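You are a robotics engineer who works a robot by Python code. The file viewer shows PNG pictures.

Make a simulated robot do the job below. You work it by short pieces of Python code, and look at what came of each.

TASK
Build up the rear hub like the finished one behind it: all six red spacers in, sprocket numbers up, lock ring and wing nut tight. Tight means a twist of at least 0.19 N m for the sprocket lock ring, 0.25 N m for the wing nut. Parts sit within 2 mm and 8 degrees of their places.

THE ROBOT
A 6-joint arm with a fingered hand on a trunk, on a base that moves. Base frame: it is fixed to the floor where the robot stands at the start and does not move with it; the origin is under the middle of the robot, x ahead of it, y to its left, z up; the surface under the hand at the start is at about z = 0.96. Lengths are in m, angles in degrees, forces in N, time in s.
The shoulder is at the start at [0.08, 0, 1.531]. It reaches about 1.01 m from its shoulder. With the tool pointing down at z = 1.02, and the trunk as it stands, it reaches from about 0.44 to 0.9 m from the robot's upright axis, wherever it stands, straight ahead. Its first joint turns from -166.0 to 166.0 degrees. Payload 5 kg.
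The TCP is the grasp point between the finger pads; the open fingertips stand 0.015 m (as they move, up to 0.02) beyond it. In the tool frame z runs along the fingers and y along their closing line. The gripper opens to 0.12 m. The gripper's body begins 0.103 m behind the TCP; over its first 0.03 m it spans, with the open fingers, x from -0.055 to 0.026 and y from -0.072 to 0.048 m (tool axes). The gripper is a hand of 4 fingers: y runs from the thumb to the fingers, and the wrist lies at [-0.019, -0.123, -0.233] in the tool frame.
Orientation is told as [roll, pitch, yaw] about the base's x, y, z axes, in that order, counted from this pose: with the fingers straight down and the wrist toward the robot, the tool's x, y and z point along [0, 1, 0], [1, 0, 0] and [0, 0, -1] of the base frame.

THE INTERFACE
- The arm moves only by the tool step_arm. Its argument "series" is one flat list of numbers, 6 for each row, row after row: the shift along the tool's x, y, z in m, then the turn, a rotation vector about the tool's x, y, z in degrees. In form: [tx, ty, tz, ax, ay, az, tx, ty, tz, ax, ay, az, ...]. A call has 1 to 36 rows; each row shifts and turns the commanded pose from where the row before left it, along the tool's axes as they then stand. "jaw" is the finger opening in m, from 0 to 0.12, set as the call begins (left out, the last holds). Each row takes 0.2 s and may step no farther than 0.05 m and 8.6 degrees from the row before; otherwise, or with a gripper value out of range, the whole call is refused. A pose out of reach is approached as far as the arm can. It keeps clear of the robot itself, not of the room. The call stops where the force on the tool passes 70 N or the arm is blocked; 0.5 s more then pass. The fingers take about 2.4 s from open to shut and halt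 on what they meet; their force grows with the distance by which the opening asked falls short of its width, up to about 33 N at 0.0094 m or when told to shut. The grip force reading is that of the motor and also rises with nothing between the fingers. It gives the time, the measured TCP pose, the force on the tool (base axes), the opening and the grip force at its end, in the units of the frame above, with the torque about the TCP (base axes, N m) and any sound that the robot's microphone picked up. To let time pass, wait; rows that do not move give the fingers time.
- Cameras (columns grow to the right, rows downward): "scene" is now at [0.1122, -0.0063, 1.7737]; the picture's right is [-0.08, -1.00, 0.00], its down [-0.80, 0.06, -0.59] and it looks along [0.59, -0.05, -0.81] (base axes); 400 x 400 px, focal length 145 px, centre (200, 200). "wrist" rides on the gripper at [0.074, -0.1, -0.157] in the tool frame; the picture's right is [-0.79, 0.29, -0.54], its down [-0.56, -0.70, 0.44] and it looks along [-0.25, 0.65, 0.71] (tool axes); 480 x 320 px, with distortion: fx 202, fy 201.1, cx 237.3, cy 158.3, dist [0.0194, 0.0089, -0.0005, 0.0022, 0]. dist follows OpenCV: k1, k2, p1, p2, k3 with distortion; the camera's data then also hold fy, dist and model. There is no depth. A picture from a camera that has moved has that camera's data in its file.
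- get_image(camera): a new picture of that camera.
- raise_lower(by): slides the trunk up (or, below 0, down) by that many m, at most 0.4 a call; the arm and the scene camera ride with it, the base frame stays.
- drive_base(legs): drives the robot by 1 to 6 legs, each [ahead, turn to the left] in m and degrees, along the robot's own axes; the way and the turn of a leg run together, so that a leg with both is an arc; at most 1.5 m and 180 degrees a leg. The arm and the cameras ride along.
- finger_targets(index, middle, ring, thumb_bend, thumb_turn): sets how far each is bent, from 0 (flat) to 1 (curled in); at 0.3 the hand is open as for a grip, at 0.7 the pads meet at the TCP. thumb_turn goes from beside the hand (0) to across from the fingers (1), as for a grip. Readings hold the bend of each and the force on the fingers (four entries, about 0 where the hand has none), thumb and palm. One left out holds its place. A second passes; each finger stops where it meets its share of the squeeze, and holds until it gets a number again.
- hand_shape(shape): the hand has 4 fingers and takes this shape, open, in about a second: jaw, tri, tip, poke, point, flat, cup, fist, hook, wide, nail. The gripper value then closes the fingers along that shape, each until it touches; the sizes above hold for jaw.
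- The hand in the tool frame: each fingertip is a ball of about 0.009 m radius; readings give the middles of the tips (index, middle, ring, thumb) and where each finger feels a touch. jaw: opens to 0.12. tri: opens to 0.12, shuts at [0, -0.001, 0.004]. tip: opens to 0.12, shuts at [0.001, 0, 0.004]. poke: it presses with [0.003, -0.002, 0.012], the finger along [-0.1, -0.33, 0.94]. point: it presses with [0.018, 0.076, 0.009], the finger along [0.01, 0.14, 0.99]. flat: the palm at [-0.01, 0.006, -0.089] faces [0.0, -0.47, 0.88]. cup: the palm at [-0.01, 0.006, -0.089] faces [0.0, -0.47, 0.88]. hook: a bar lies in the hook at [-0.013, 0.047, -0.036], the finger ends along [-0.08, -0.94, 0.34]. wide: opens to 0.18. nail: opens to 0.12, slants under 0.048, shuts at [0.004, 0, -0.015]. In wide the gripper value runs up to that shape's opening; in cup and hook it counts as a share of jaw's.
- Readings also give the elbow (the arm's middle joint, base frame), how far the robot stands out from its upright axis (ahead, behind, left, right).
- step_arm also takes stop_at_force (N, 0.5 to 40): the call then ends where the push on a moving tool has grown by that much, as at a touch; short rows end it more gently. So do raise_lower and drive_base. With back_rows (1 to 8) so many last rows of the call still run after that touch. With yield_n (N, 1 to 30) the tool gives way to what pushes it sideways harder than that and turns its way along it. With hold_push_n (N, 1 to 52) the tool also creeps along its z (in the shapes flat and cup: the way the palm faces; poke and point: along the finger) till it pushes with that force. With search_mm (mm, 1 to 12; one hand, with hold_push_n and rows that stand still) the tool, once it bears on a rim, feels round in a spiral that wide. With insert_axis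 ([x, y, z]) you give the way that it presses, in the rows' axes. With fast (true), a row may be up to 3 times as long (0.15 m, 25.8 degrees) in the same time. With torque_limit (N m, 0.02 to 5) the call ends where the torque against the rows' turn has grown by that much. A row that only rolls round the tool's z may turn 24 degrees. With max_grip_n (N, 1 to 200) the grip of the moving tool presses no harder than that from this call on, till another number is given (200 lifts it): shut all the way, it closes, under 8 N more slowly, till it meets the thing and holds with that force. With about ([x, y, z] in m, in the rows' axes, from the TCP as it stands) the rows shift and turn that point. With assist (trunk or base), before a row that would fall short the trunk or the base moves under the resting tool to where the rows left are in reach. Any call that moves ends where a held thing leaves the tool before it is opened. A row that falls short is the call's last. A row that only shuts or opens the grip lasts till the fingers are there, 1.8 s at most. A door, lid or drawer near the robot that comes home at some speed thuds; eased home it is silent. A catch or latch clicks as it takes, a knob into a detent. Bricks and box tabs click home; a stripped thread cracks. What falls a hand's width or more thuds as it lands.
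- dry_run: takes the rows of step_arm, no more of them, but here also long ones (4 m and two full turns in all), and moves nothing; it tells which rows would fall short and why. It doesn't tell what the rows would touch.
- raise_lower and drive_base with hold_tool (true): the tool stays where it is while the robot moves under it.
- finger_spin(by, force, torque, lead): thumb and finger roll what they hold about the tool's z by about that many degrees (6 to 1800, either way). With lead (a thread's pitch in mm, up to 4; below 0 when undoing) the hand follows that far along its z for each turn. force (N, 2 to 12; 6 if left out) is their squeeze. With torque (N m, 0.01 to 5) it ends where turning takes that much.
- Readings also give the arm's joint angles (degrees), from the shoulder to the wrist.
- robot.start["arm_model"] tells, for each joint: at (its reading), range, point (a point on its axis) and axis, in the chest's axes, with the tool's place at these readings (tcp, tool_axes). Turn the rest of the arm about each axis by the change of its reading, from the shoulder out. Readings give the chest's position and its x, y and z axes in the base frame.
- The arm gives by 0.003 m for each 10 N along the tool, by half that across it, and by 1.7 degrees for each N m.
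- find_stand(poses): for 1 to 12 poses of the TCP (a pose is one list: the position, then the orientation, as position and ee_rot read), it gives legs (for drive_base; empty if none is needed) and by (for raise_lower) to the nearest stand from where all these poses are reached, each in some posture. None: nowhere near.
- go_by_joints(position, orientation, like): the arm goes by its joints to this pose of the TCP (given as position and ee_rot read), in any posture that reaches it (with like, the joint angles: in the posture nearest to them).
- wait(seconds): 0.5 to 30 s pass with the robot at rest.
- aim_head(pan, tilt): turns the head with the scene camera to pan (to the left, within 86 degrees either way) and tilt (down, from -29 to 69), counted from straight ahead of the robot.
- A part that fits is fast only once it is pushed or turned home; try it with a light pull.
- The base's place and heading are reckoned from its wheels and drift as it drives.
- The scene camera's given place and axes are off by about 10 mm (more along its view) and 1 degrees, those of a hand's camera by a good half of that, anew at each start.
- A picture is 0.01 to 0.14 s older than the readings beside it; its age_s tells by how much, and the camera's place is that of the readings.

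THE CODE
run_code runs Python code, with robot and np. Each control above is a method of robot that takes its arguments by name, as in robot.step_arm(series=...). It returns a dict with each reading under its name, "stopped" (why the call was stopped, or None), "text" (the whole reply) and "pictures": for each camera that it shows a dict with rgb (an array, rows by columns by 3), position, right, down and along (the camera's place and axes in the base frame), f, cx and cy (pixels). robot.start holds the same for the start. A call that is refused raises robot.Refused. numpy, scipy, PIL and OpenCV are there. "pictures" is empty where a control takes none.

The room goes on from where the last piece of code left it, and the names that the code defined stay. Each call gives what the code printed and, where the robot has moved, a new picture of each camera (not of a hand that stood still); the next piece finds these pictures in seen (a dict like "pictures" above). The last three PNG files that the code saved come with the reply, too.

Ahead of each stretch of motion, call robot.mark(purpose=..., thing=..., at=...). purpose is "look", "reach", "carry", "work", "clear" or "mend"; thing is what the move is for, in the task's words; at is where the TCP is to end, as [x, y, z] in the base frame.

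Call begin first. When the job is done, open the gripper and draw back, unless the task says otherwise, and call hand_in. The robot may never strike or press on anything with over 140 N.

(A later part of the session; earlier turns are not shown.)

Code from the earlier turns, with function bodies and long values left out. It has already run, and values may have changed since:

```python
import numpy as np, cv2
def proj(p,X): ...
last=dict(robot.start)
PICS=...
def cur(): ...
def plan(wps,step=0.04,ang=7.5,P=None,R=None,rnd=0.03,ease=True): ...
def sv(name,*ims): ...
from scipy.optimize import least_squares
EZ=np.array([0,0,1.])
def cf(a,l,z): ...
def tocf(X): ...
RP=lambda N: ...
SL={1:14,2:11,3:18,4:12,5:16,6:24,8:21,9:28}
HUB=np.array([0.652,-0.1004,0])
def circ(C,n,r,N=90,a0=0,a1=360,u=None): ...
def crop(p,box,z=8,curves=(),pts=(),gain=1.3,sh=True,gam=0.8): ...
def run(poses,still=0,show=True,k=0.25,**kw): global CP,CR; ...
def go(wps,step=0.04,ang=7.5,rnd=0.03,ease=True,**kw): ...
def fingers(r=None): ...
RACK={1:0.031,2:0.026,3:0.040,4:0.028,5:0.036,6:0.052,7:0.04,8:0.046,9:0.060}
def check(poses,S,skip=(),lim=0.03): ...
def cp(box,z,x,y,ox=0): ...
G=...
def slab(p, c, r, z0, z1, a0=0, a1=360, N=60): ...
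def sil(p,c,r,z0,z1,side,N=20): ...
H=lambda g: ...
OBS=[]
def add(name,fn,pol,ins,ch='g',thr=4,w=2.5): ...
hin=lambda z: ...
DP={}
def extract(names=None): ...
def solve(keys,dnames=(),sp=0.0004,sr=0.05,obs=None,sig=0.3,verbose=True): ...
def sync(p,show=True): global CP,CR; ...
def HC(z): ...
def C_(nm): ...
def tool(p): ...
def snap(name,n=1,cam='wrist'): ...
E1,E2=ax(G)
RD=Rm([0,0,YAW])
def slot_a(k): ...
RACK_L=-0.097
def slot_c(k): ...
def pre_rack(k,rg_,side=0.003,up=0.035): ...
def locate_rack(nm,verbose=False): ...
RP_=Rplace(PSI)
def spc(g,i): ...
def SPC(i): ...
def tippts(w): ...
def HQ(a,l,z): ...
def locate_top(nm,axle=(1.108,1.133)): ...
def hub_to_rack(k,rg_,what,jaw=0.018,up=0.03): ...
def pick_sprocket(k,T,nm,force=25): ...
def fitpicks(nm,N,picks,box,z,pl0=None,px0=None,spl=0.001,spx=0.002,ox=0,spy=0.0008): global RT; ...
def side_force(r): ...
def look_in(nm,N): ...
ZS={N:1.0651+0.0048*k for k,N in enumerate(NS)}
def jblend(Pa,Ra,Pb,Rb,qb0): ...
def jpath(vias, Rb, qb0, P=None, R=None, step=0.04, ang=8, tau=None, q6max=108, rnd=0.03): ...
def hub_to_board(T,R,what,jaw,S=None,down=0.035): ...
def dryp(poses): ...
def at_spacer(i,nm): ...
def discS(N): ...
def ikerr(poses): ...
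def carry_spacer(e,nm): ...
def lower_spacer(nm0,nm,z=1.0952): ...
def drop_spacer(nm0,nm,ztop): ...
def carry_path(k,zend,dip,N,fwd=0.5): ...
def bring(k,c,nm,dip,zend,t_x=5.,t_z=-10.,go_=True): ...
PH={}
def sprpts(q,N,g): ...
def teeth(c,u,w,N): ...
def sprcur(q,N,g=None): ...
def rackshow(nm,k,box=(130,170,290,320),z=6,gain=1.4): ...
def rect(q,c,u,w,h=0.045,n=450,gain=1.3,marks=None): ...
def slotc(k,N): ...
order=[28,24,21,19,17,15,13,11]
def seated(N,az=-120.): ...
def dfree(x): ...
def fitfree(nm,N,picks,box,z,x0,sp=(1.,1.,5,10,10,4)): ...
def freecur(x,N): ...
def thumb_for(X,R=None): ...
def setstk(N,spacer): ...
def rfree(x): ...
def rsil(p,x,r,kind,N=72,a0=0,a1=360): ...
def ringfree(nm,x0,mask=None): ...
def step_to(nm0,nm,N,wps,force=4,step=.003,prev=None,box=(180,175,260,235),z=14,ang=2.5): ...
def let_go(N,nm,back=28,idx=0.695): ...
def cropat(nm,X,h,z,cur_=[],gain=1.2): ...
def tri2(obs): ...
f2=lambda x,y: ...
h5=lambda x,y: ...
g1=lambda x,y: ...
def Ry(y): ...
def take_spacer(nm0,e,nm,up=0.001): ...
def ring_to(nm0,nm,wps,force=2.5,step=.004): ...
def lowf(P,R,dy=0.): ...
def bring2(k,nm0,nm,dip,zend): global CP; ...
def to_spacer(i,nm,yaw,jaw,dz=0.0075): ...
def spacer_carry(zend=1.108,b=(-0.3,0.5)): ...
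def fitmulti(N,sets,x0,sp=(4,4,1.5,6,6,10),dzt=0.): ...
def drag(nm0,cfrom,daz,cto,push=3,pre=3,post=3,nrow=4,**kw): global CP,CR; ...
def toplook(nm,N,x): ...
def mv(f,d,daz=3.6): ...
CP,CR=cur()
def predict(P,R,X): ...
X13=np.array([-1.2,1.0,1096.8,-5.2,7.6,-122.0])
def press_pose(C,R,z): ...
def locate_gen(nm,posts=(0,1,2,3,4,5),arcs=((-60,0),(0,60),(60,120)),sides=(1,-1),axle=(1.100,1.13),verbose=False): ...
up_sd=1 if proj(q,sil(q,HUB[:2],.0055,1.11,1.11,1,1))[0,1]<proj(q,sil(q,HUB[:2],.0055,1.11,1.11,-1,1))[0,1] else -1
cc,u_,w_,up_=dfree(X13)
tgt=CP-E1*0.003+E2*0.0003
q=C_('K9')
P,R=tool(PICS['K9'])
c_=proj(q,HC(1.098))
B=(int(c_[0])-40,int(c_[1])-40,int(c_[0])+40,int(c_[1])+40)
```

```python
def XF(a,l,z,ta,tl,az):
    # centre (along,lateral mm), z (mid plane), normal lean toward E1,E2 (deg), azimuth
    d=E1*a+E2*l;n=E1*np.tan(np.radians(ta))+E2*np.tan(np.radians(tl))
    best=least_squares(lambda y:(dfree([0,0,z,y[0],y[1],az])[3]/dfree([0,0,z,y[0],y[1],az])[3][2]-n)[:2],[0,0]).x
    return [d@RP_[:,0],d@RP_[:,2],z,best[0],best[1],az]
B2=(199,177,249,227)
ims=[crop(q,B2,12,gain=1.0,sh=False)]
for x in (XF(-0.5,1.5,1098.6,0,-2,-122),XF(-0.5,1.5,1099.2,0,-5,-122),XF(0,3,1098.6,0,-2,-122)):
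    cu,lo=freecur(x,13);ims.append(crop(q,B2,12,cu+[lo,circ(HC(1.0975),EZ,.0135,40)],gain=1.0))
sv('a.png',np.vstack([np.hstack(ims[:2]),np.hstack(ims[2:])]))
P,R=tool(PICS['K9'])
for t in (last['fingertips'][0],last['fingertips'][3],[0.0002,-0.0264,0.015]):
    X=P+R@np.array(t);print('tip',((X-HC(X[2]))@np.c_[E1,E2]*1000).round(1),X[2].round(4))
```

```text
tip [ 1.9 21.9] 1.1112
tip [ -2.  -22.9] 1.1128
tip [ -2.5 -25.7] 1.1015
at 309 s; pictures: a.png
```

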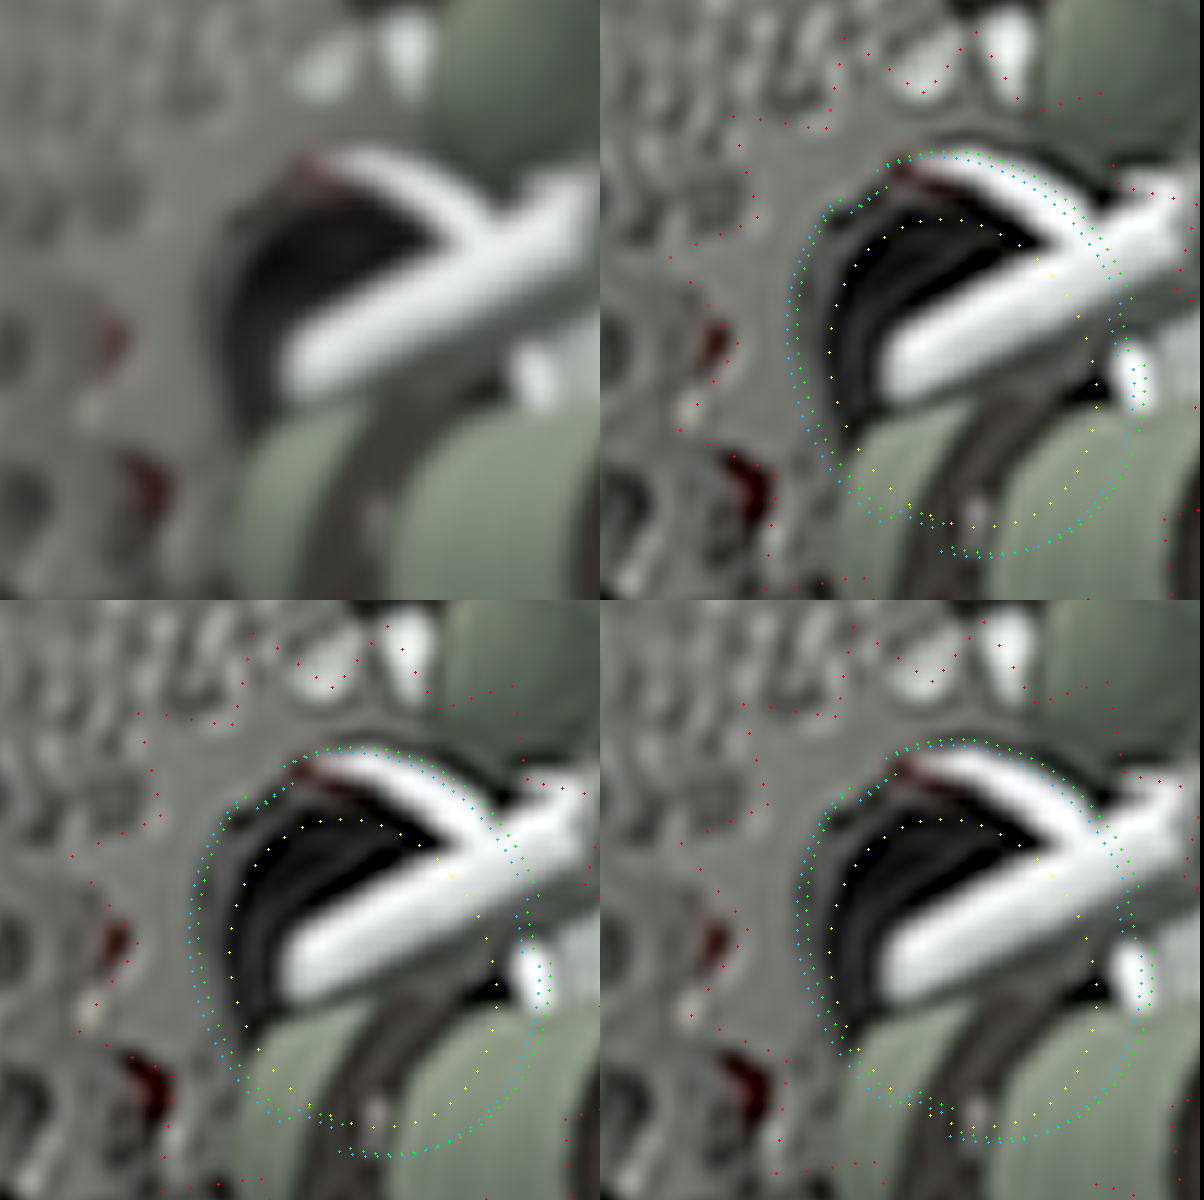

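```python
robot.mark(purpose='mend',thing='13 tooth sprocket',at=list(CP-EZ*0.006))
r=drag('K9',HQ(-0.5,1.5,1.098),1.5,HQ(0.15,-0.8,1.098),push=3,pre=3,post=4,nrow=5)
snap('L1',12);locate_gen('L1',sides=(-1,),axle=(1.10,1.115))
q=C_('L1');P,R=tool(PICS['L1']);print((P-HC(P[2]))@np.c_[E1,E2]*1000,P[2])
c_=proj(q,HC(1.098));B=(int(c_[0])-32,int(c_[1])-32,int(c_[0])+28,int(c_[1])+28);print(B)
ims=[crop(q,B,10,gain=1.0)]
for x in (XF(0,0,1093,0,0,-120),XF(0,0,1098.4,0,0,-120),XF(-0.5,1.5,1098.4,0,0,-122)):
    cu,lo=freecur(x,13);ims.append(crop(q,B,10,cu+[circ(HC(1.0975),EZ,.0135,40)],gain=1.0))
sv('a.png',np.vstack([np.hstack(ims[:2]),np.hstack(ims[2:])]))
```

```text
cam-pose minus cmd [ 2.15 -1.57 -0.49] [-0.19  0.09 -0.01]
t 312.1 cf [0.6507 0.1027 1.1118] rpy [-0.1, -0.2, 67.2] err mm [-1.2  1.6 -4.7] [ 0.1 -0.4  0.1] F [-0.1, 0.8, 4.4] T [0.05, 0.04, 0.01] w 0.0255 g 0.1 stop: None
clock: 312.1
position: [0.6509, -0.1012, 1.1118]
ee_rot: [-0.1, -0.2, 67.2]
ft_force: [-0.1, 0.8, 4.4]
mean force: [-0.02, -0.06, 3.06]
ft_torque: [0.05, 0.04, 0.01]
width: 0.0255
gripper_force: 0.1
shape: tip
bend: [0.61, 0.93, 0.95, 0.61, 1.0]
finger forces: [2.8, 0.1, 0.0, 0.0, 2.4, 0.0]
fingerti
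   bend: [0.61, 0.93, 0.95, 0.61, 1.0]
   finger forces: [2.8, 0.1, 0.0, 0.0, 2.4, 0.0]
   fingertips: [[0.0003, 0.0213, 0.0041], [-0.0114, -0.0042, -0.0545], [-0.0332, -0.0078, -0.0663], [-0.0007, -0.0222, 0.0028]]
   touch: [[0.0047, 0.0226, 0.0146], -, -, [0.0048, -0.0246, 0.0136]]
   joint angles: [22.5, 33.7, 0.0, 80.3, 39.8, -108.5, -74.8]
L1 pose corr [-0.13 -2.15 -0.64] [-0.02  0.05 -0.  ]
[ 1.8196 -1.029 ] 1.1098790595752044
(200, 171, 260, 231)
at 312 s; pictures: scene, wrist, a.png
```

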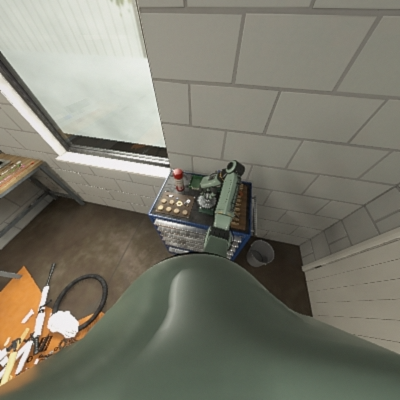

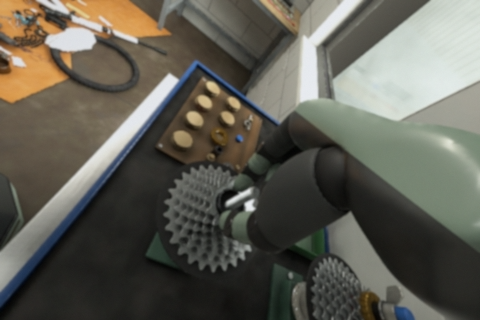

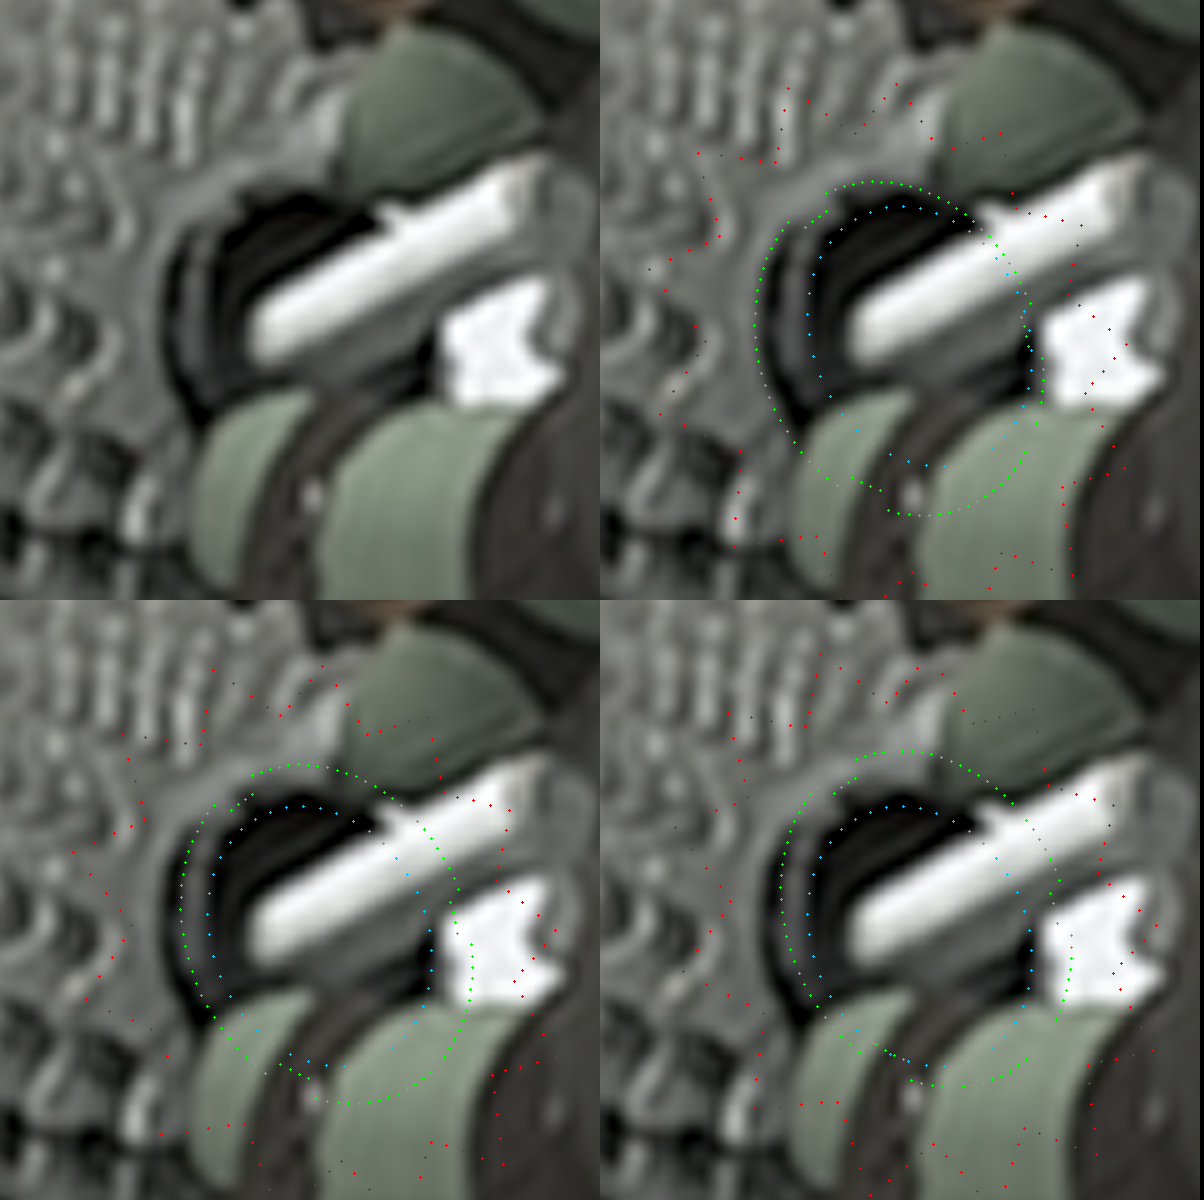

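```python
setstk(13,False)
print(RACK,RACK_L,[round(slot_a(k),4) for k in range(1,10)])
for nm,p in PICS.items():
    if 'P' in p and p.get('rgb') is not None and p['rgb'].shape[1]==480:
        a=tocf(np.array(p['rd']['position']))
        if a[1]<0.02: print(nm,a,p['rd']['ee_rot'],p['rd']['clock'],end=' | ')
print({k:round(float(v),4) for k,v in G.items()})
```

```text
{2: 0.026, 7: 0.04} -0.097 [0.574, 0.612, 0.6501, 0.6882, 0.7263, 0.7643, 0.8024, 0.8405, 0.8785]
A1 [0.7536 0.01   1.2221] [0.0, 0.1, -20.0] 2.1 | A2 [ 0.559  -0.1683  1.1384] [-49.9, 0.0, -18.0] 4.2 | A3 [ 0.6996 -0.1633  1.1416] [-48.3, 0.0, -18.4] 5.7 | A4 [ 0.9049 -0.0936  1.139 ] [0.2, -0.3, -17.5] 8.9 | A5 [ 0.9143 -0.0928  1.0821] [0.2, 0.0, -18.1] 11.6 | A6 [ 0.9146 -0.093   1.082 ] [0.1, -0.1, -18.0] 13.0 | C1 [ 0.8793 -0.0946  1.1138] [0.1, 0.4, -17.7] 34.4 | C2 [ 0.8775 -0.0953  1.0704] [-0.2, -0.2, -17.8] 37.8 | E1 [ 0.7636 -0.0968  1.0913] [0.0, 0.1, -18.0] 83.4 | E2 [ 0.7658 -0.0947  1.0595] [0.1, 0.3, -18.2] 86.8 | F6 [ 0.8417 -0.0967  1.0804] [0.1, -0.1, -17.7] 117.0 | F7 [ 0.8397 -0.0972  1.0498] [0.0, -0.1, -17.8] 120.2 | F8 [0.7192 0.0019 1.1894] [17.1, 49.4, -86.2] 123.9 | G5 [ 0.6512 -0.0964  1.0694] [-0.3, -0.1, -18.0] 150.8 | G6 [ 0.6506 -0.0964  1.0404] [0.3, -0.4, -18.0] 153.5 | H7 [ 0.7278 -0.0961  1.066 ] [-0.2, 0.3, -17.8] 203.1 | H8 [ 0.7252 -0.0968  1.0355] [-0.2, -0.3, -17.9] 205.8 | I6 [ 0.5744 -0.0955  1.0598] [0.1, -0.4, -18.0] 237.5 | I7 [ 0.5752 -0.0987  1.0331] [0.0, -0.4, -18.0] 240.5 | I8 [ 0.5746 -0.1     1.0592] [-0.2, 0.1, -17.5] 241.6 | J8 [ 0.6875 -0.0957  1.0546] [-0.3, 0.0, -17.9] 273.5 | J9 [ 0.6873 -0.0971  1.0261] [-0.3, 0.0, -17.9] 275.0 | J10 [ 0.6867 -0.0952  1.0254] [-0.3, -0.1, -18.1] 276.9 | J11 [ 0.6877 -0.0957  1.0511] [0.2, -0.5, -17.5] 278.0 |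 K5 [ 0.6132 -0.0975  1.0491] [-0.1, 0.0, -17.6] 303.3 | K6 [ 0.6142 -0.0893  1.1003] [-0.2, -0.1, -17.6] 304.3 | {'yaw': -17.8026, 'hx': 0.6513, 'hy': -0.1007, 'z1': 1.0061, 'z2': 1.0564, 'r2': 0.0294, 'z3': 1.0975, 'r3': 0.0172, 'z4': 1.1369, 'r4': 0.0055, 'zp': 0.9637, 'ha': 0.0355, 'hl': 0.0504, 'fx': 0.8397, 'fy': -0.2034, 'zg': 1.0633, 'rg': 0.0658, 'zb': 0.963, 'bl': -0.0267, 'br': -0.1696, 'bn': 0.55, 'ga': 0.9192, 'gl': -0.0942, 'gz': 1.0316, 'sbr': 0.2034, 'sbf': 0.7379, 'sbn': 0.5511, 'sbl': 0.44, 'zt': 0.955, 'ex': 0.0013, 'ey': 0.0, 'ez': -0.0019, 'eax': 0.1575, 'eay': -0.2982, 'eaz': -0.1148, 'df': 0.0, 'wa': 1.003, 'wz0': 1.122, 'wz1': 1.135, 'wl0': 0.166, 'wl1': 0.18, 'wl2': -0.168, 'wl3': -0.154, 'dx': -0.0006, 'dy': -0.0017, 'dz': 0.0291, 't_x': 10.0067, 't_z': -13.7654, 'rb': 0.0189, 'thg': 0.002, 'px': -0.0001, 'pl': 0.0265, 'py': 0.0029, 't_y': 1.2933, 'sa': 0.5837, 'sl': 0.2364, 'sda': 0.0601, 'sdl': 0.0581, 'sz': 0.9792, 'sr': 0.0217, 'sth': 0.0021, 'spz': 0.9809, 'spr': 0.0163, 'rx': -0.0011, 'ry': 0.0008, 'rz': 0.0064, 't_rx': -0.7775, 't_ry': 4.4267, 'drz': 0.0002}
at 312 s; pictures: none, as the robot has not moved
```

```python
c11=slot_c(2)
ims=[cropat(n,c11,45,6.6,gain=1.3) for n in ('A2','A3','K5','K6')]
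sv('a.png',np.vstack([np.hstack(ims[:2]),np.hstack(ims[2:])]))
sv('b.png',crop(C_('K6'),(0,0,480,320),2.4,gain=1.2))
sv('c.png',crop(C_('A3'),(0,0,480,320),2.4,gain=1.2))
```

```text
at 312 s; pictures: a.png, b.png, c.png
```

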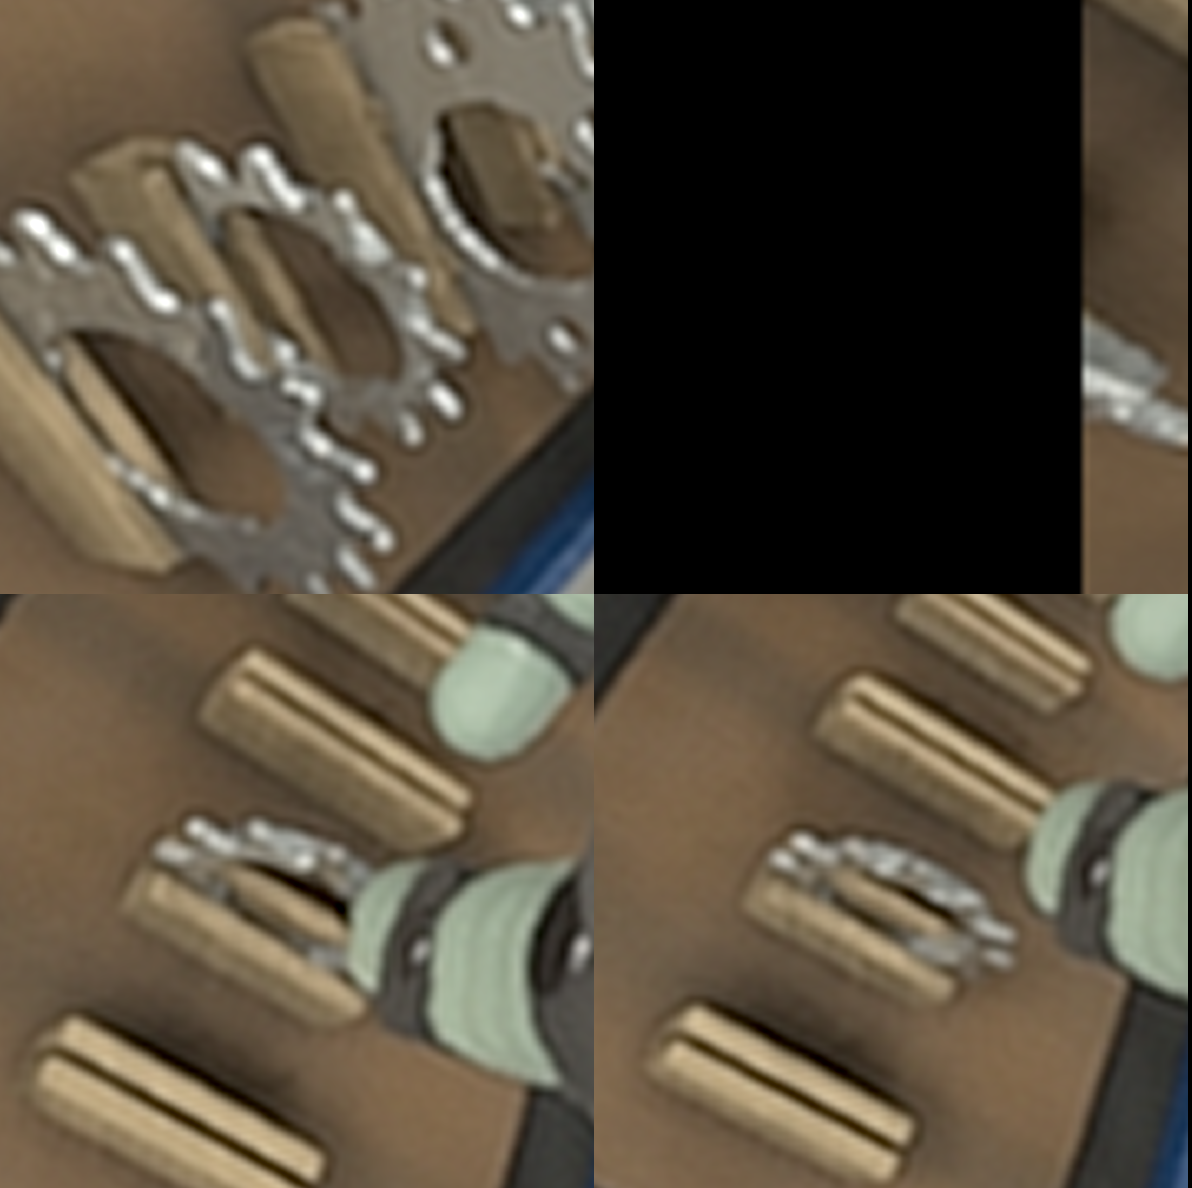

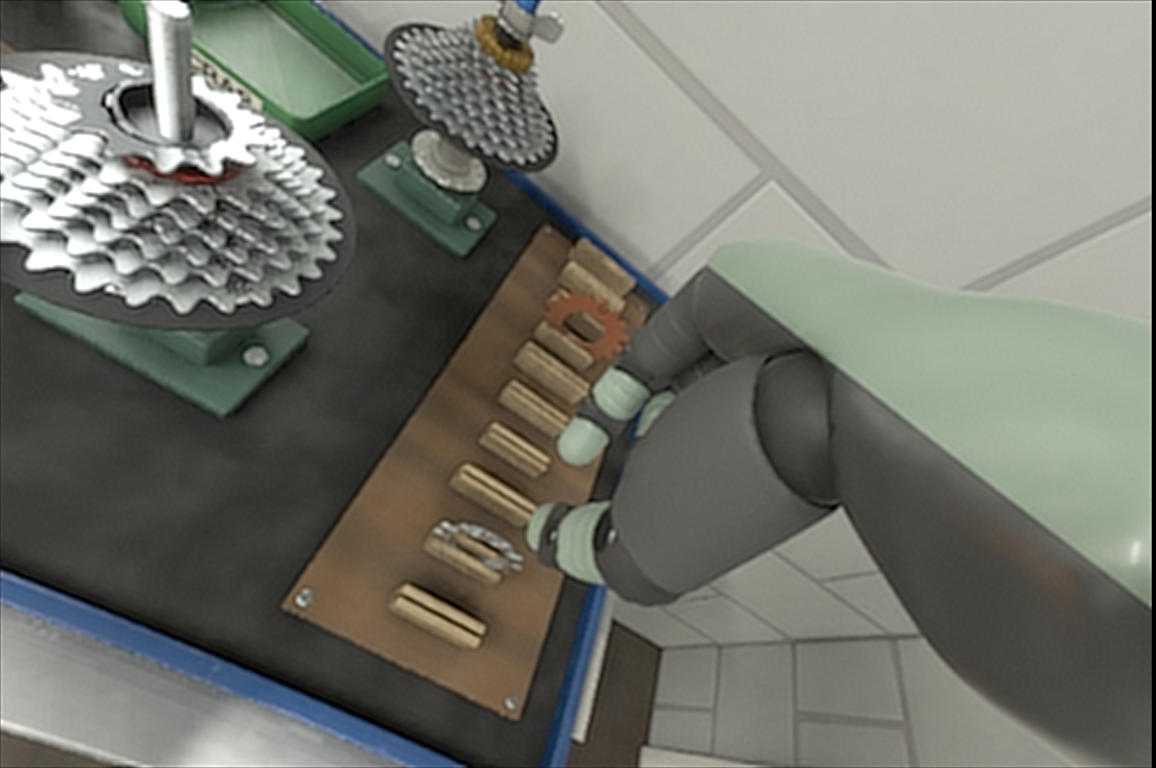

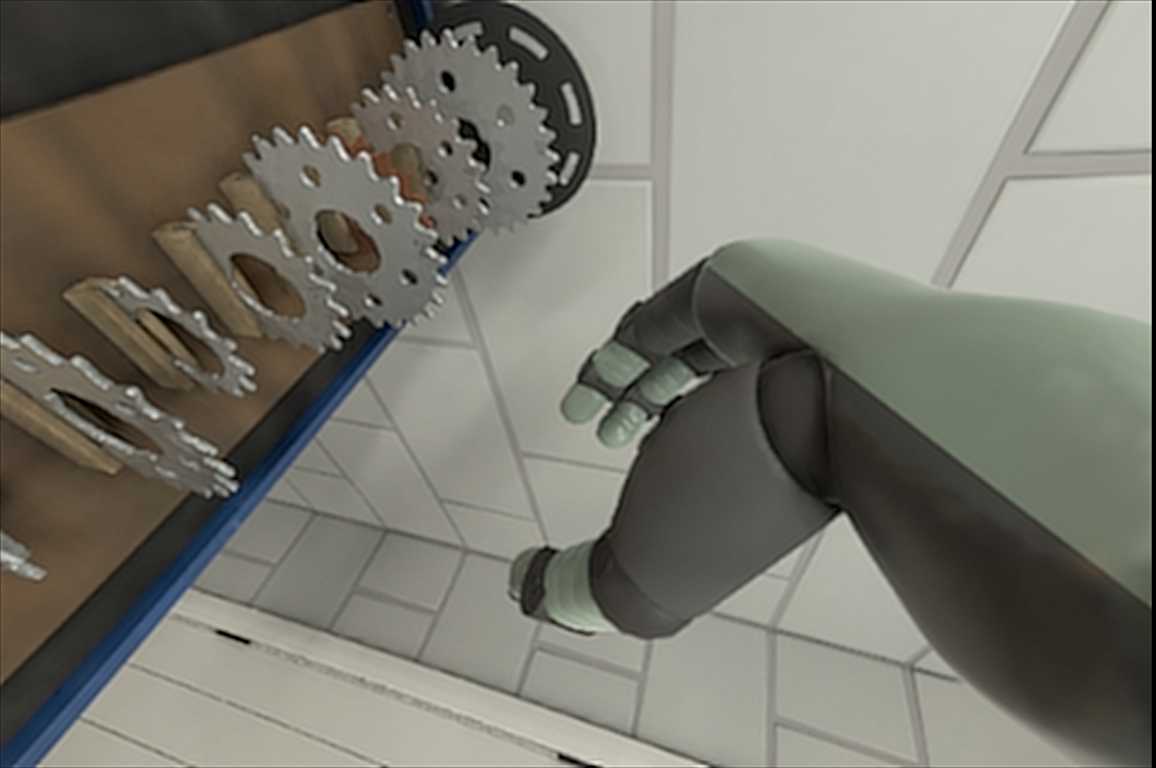

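```python
sync(PICS['L1'])
T11,Tpre=pre_rack(2,0.020,side=-0.003,up=0.028)
a=CP.copy()
p1=plan([(HC(1.124),CR),(HC(1.160),Ry(56))],0.016,8,P=CP,R=CR,rnd=0.004,ease=False)
p2=plan([(np.r_[(Tpre*.8+a*.2)[:2],1.158],RD),(Tpre+EZ*0.025,RD),(Tpre,RD)],0.035,8,P=p1[-1][0],R=p1[-1][1],rnd=0.025)
print(ikerr(p1+p2),len(p1),len(p2));check(p2,tippts(0.022))
e,mq=ikerr(p1+p2)
if e<0.5 and mq<114.3:
    robot.mark(purpose='reach',thing='11 tooth sprocket',at=list(T11))
    r=run(p1+p2,jaw=0.022);fingers()
    snap('L2',10);locate_rack('L2')
    sv('a.png',rackshow('L2',2,box=(150,170,270,280),z=9))
    q=C_('L2');c_=proj(q,HC(1.094));print(c_)
    sv('b.png',crop(q,(0,0,200,140),6,seated(13),gain=1.0))
```

```text
cam-pose minus cmd [ 1.83 -1.   -1.92] [ 0.02 -0.06 -0.09]
(np.float64(6.911532636837862e-12), np.float64(109.67094635312766)) 5 12
rows 12 near: {'hub': (0.016, 0), 's2': (0.018, 11)} ik err 0.0 q end [ 37.  11.   0. 104.  12. -80. -18.] max dq [2. 2. 0. 3. 4. 5. 5.]
t 316.0 cf [ 0.6116 -0.1012  1.0439] rpy [0.2, 0.2, -17.4] err mm [-0.8 -1.1  0.5] [0.3 0.1 0.4] F [0.3, -0.2, 0.4] T [0.0, -0.03, 0.04] w 0.0236 g 0.0 stop: None
   bend: [0.62, 0.93, 0.95, 0.62, 1.0]
   finger forces: [0.0, 0.0, 0.2, 0.1, 0.1, 0.0]
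   fingertips: [[0.0012, 0.02, 0.0051], [-0.0114, -0.0042, -0.0545], [-0.0327, -0.0076, -0.0649], [0.0001, -0.0215, 0.0033]]
   joint angles: [37.3, 10.8, 0.0, 104.6, 12.1, -80.5, -18.1]
L2 pose corr [-0.77 -0.75 -1.2 ] [-0.01  0.1  -0.04]
[ 53.6085 -34.7145]
at 316 s; pictures: scene, wrist, a.png, b.png
```

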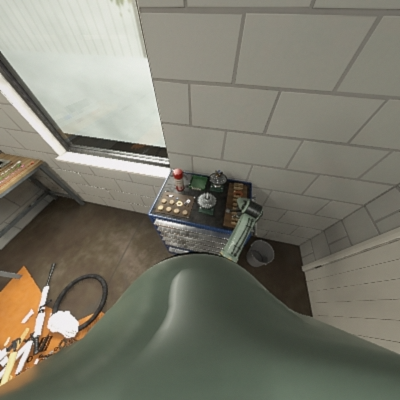

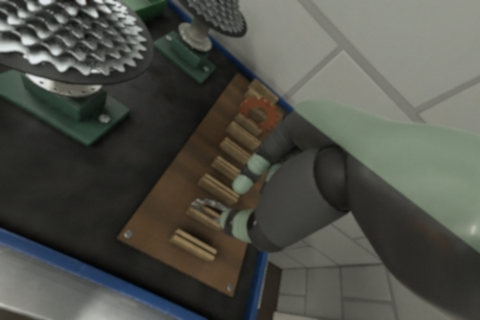

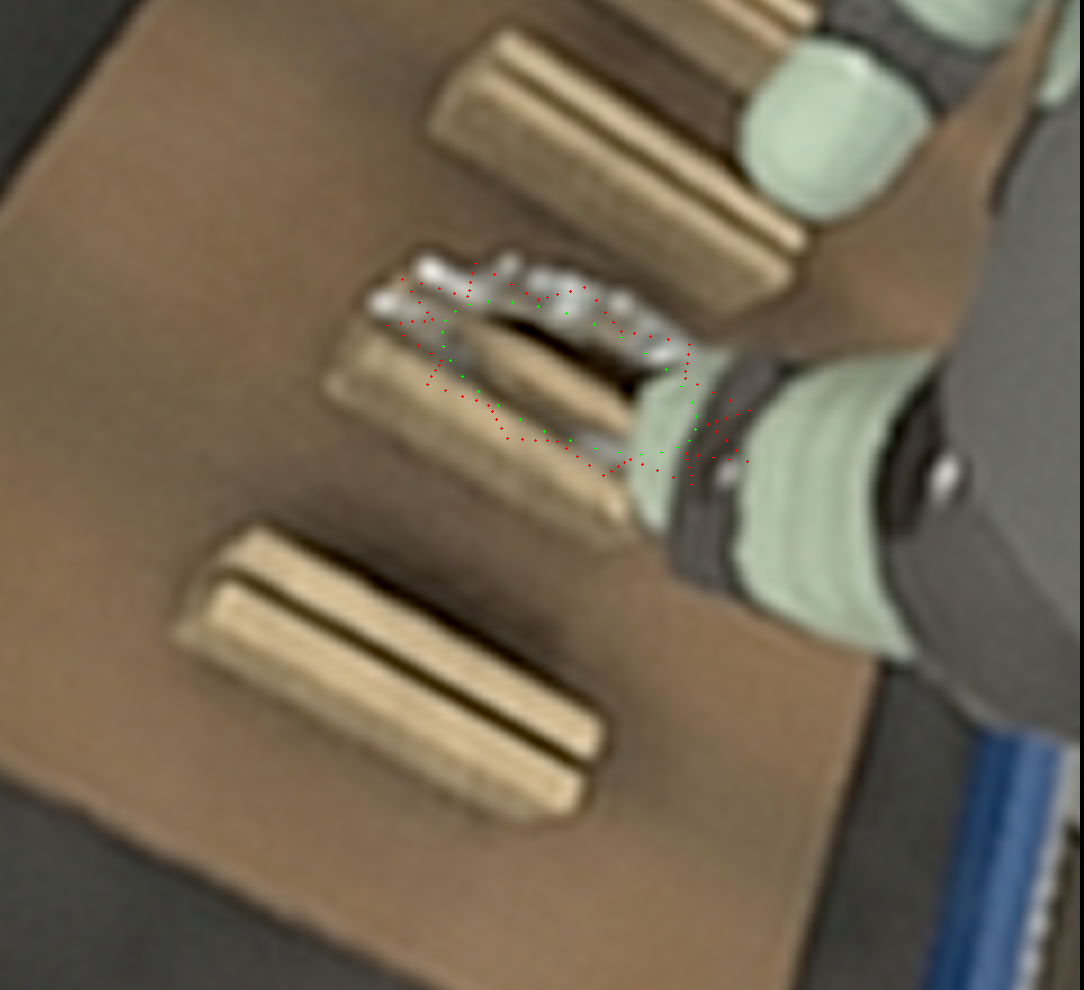

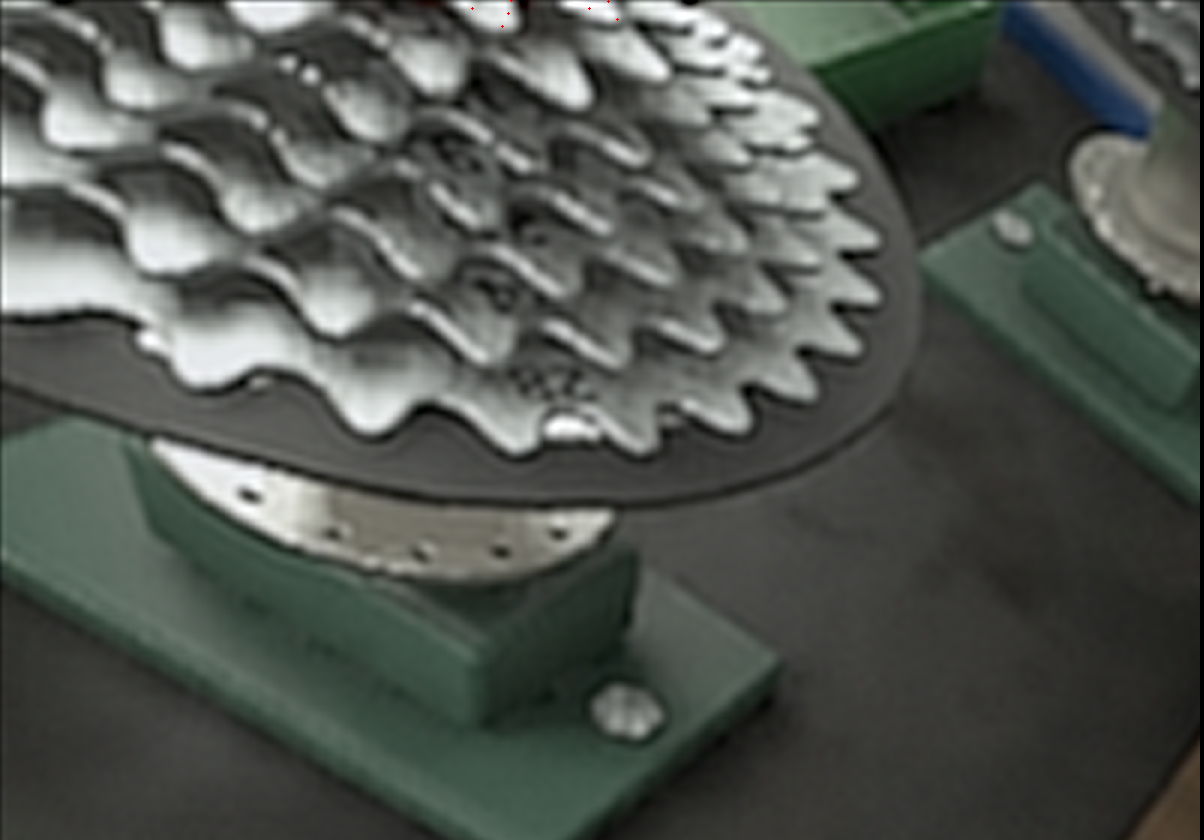

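```python
def r11(da=0,dl=0,dz=0,ph=0):
    c=slot_c(2)+E1*da/1000+E2*dl/1000+EZ*dz/1000;a=np.radians(ph);u=EZ*np.cos(a)+E2*np.sin(a);w=np.cross(u,E1)
    return c,u,w
print(np.cross(EZ,E1),E2,PH,[n for n in ('A2','K5','K6','I6','I8','G5','J8') if n in DP])
def show11(names,x,h=38,z=8):
    c,u,w=r11(*x);ims=[cropat(n,c,h,z,[teeth(c-E1*.0009,u,w,11),circ(c-E1*.0009,E1,.0175,40)],gain=1.3) for n in names]
    sv('a.png',np.vstack([np.hstack(ims[:2]),np.hstack(ims[2:4])]))
    print([(n,tuple(int(v)-h for v in proj(C_(n),c))) for n in names])
show11(['A2','I6','K6','L2'],(0,0,0,0))
```

```text
[ 0.3057  0.9521 -0.    ] [0.3057 0.9521 0.    ] {} ['A2', 'K5', 'K6', 'I6', 'I8', 'G5', 'J8']
[('A2', (80, 61)), ('I6', (182, 153)), ('K6', (161, 188)), ('L2', (174, 173))]
at 316 s; pictures: a.png
```

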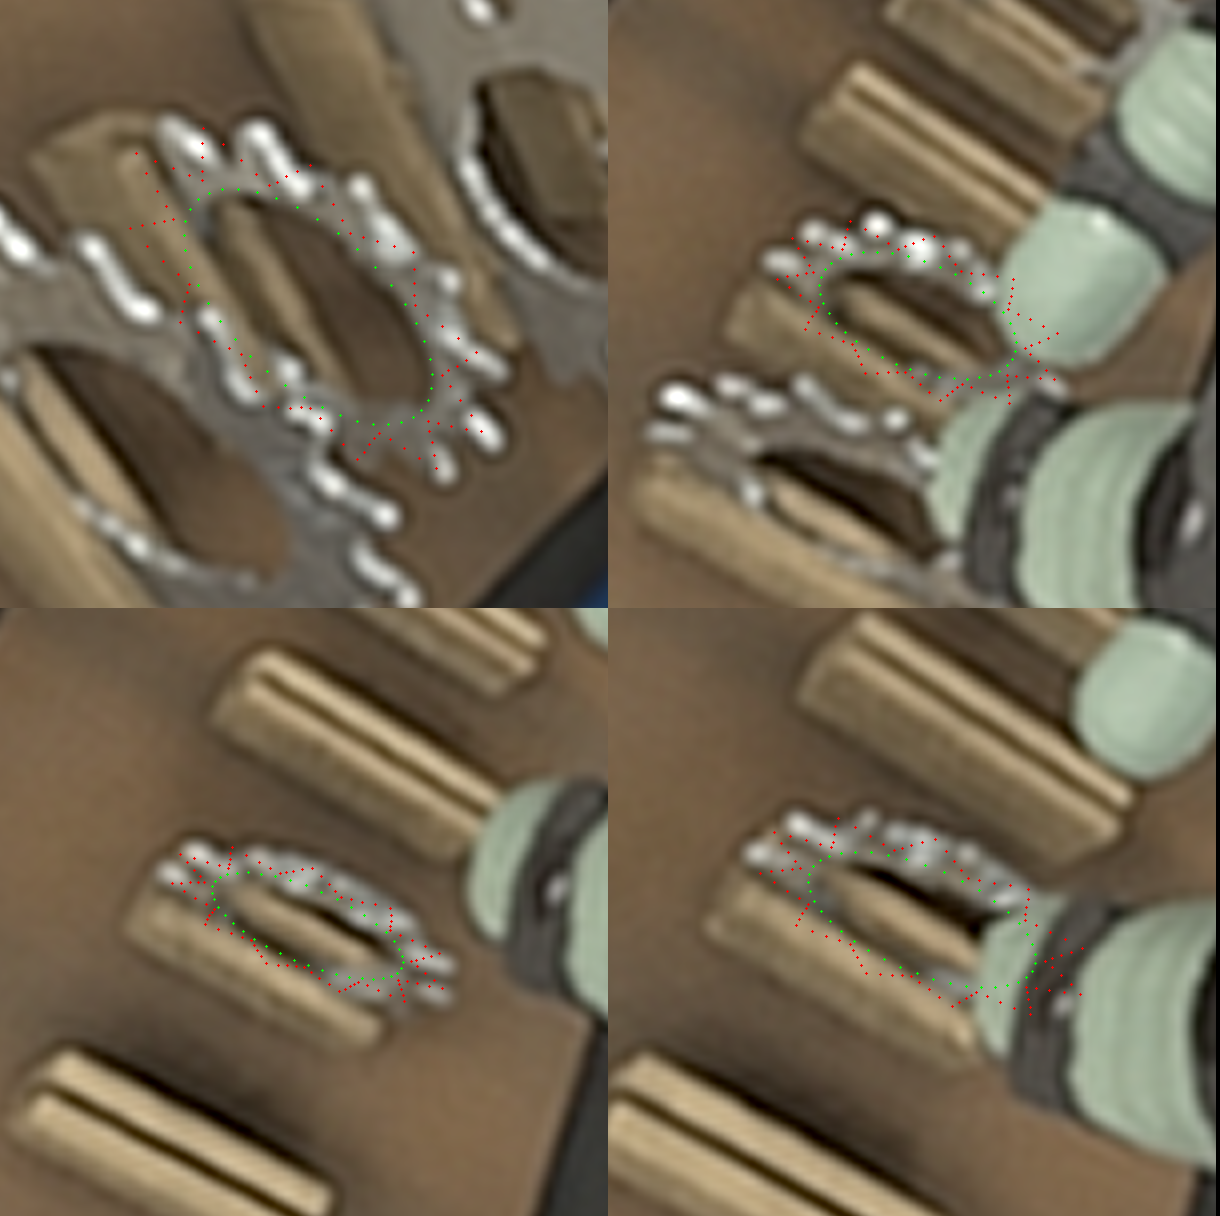

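```python
BX={'A2':(80,61),'I6':(182,153),'K6':(161,188),'L2':(174,173)};OFF={'A2':(0,0),'I6':(608,0),'K6':(0,608),'L2':(608,608)}
pk={'A2':[(168,126),(253,130),(360,186),(449,277),(503,371),(493,440),(447,474)],
    'I6':[(770,259),(810,230),(877,222),(958,245),(1055,387)],
    'K6':[(165,872),(193,853),(447,966),(447,996)],
    'L2':[(756,851),(795,823),(868,819),(965,851)]}
D=[(C_(n),np.array([cp(BX[n],8,x-OFF[n][0],y-OFF[n][1]) for x,y in v])) for n,v in pk.items()]
for N in (11,12,13):
    best=None
    for ph in np.arange(0,360/N,4):
        def res(x):
            c=slot_c(2)+(E1*x[0]+E2*x[1]+EZ*x[2])/1000;A=np.radians(x[3]+np.arange(N)*360/N)
            X=c+x[4]/1000*(np.cos(A)[:,None]*EZ+np.sin(A)[:,None]*E2);e=[]
            for q,P in D:
                F_=proj(q,X)
                for uv in P:
                    d=F_-uv;e+=list(d[np.argmin((d**2).sum(1))])
            return np.r_[e,x[:3]/8]
        o=least_squares(res,[0,0,0,ph,26.])
        if best is None or o.cost<best.cost: best=o
    print(N,best.x.round(2),round(best.cost,2),'nominal tip',round(1000*(RP(N)+.0028),1))
```

```text
11 [-2.95  1.49  5.68 15.95 25.17] 8.58 nominal tip 25.3
12 [-3.29  1.13  4.15 16.15 25.83] 3.35 nominal tip 27.3
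13 [-3.58  0.77  2.67 16.31 26.63] 9.1 nominal tip 29.3
at 316 s; pictures: none, as the robot has not moved
```

```python
SL[2]=12;ZS[12]=1.0987;print(order);order[order.index(11)]=12;print(order)
def res(x):
    c=slot_c(2)+(E1*x[0]+E2*x[1]+EZ*x[2])/1000;A=np.radians(x[3]+np.arange(12)*30)
    X=c+x[4]/1000*(np.cos(A)[:,None]*EZ+np.sin(A)[:,None]*E2);e=[]
    for q,P in D:
        F_=proj(q,X)
        for uv in P:
            d=F_-uv;e+=list(d[np.argmin((d**2).sum(1))]/.5)
    return np.r_[e,x[0]/4,x[1]/4,x[2]/1.5]
o=least_squares(res,[0,0,0,15,26.]);print(o.x.round(2),o.cost)
c12=slot_c(2)+(E1*o.x[0]+E2*o.x[1]+EZ*o.x[2])/1000;print(tocf(c12))
ims=[cropat(n,c12,38,8,[teeth(c12-E1*.0009,EZ,E2,12),circ(c12-E1*.0009,E1,.0175,40),circ(c12+E1*.0039,E1,.0175,40)],gain=1.3) for n in ['A2','I6','K6','L2']]
sv('a.png',np.vstack([np.hstack(ims[:2]),np.hstack(ims[2:4])]))
```

```text
[28, 24, 21, 19, 17, 15, 13, 11]
[28, 24, 21, 19, 17, 15, 13, 12]
[-3.11  1.    1.84 16.14 25.88] 13.785398894146871
[ 0.6089 -0.096   0.9953]
at 316 s; pictures: a.png
```

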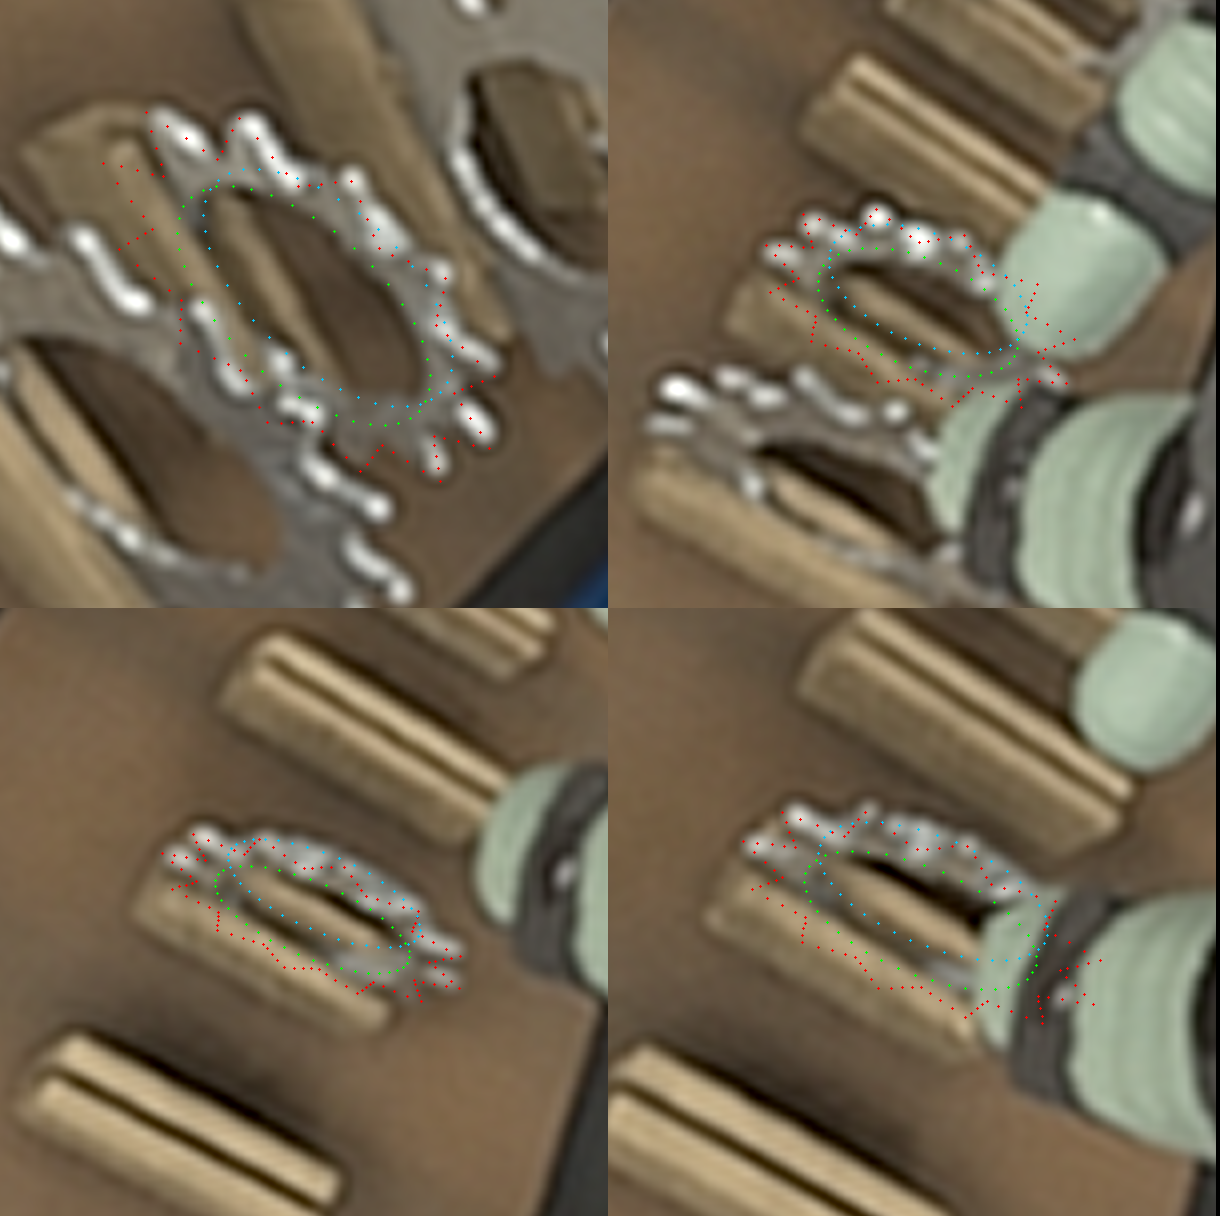

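```python
sync(PICS['L2'])
c12=cf(0.6100,-0.0962,0.9943)
T12=cf(0.6092,-0.0962-0.0055,1.0192)
robot.mark(purpose='reach',thing='12 tooth sprocket',at=list(T12))
r=go([(T12,RD)],step=0.012,stop_at_force=4)
snap('L3',10);locate_rack('L3');P,R=tool(PICS['L3']);print('disc in tool',(R.T@(c12-P)*1000).round(2),'by reading',(R.T@(c12-cur()[0])*1000).round(2))
sv('a.png',cropat('L3',c12,45,11,[teeth(c12-E1*.0009,EZ,E2,12),circ(c12-E1*.0009,E1,.0175,40)],gain=1.3))
```

```text
cam-pose minus cmd [-1.63 -0.98 -1.81] [0.11 0.08 0.24]
t 317.3 cf [ 0.6091 -0.1005  1.0217] rpy [-0.3, 0.1, -17.9] err mm [0.3 1.2 2.5] [-0.3  0.2 -0.1] F [0.4, 0.1, 0.4] T [0.02, -0.03, 0.03] w 0.0236 g 0.0 stop: None
L3 pose corr [-0.34 -0.17 -1.04] [ 0.03  0.09 -0.01]
disc in tool [ 4.95  0.93 24.59] by reading [ 4.45  0.95 27.37]
at 317 s; pictures: scene, wrist, a.png
```

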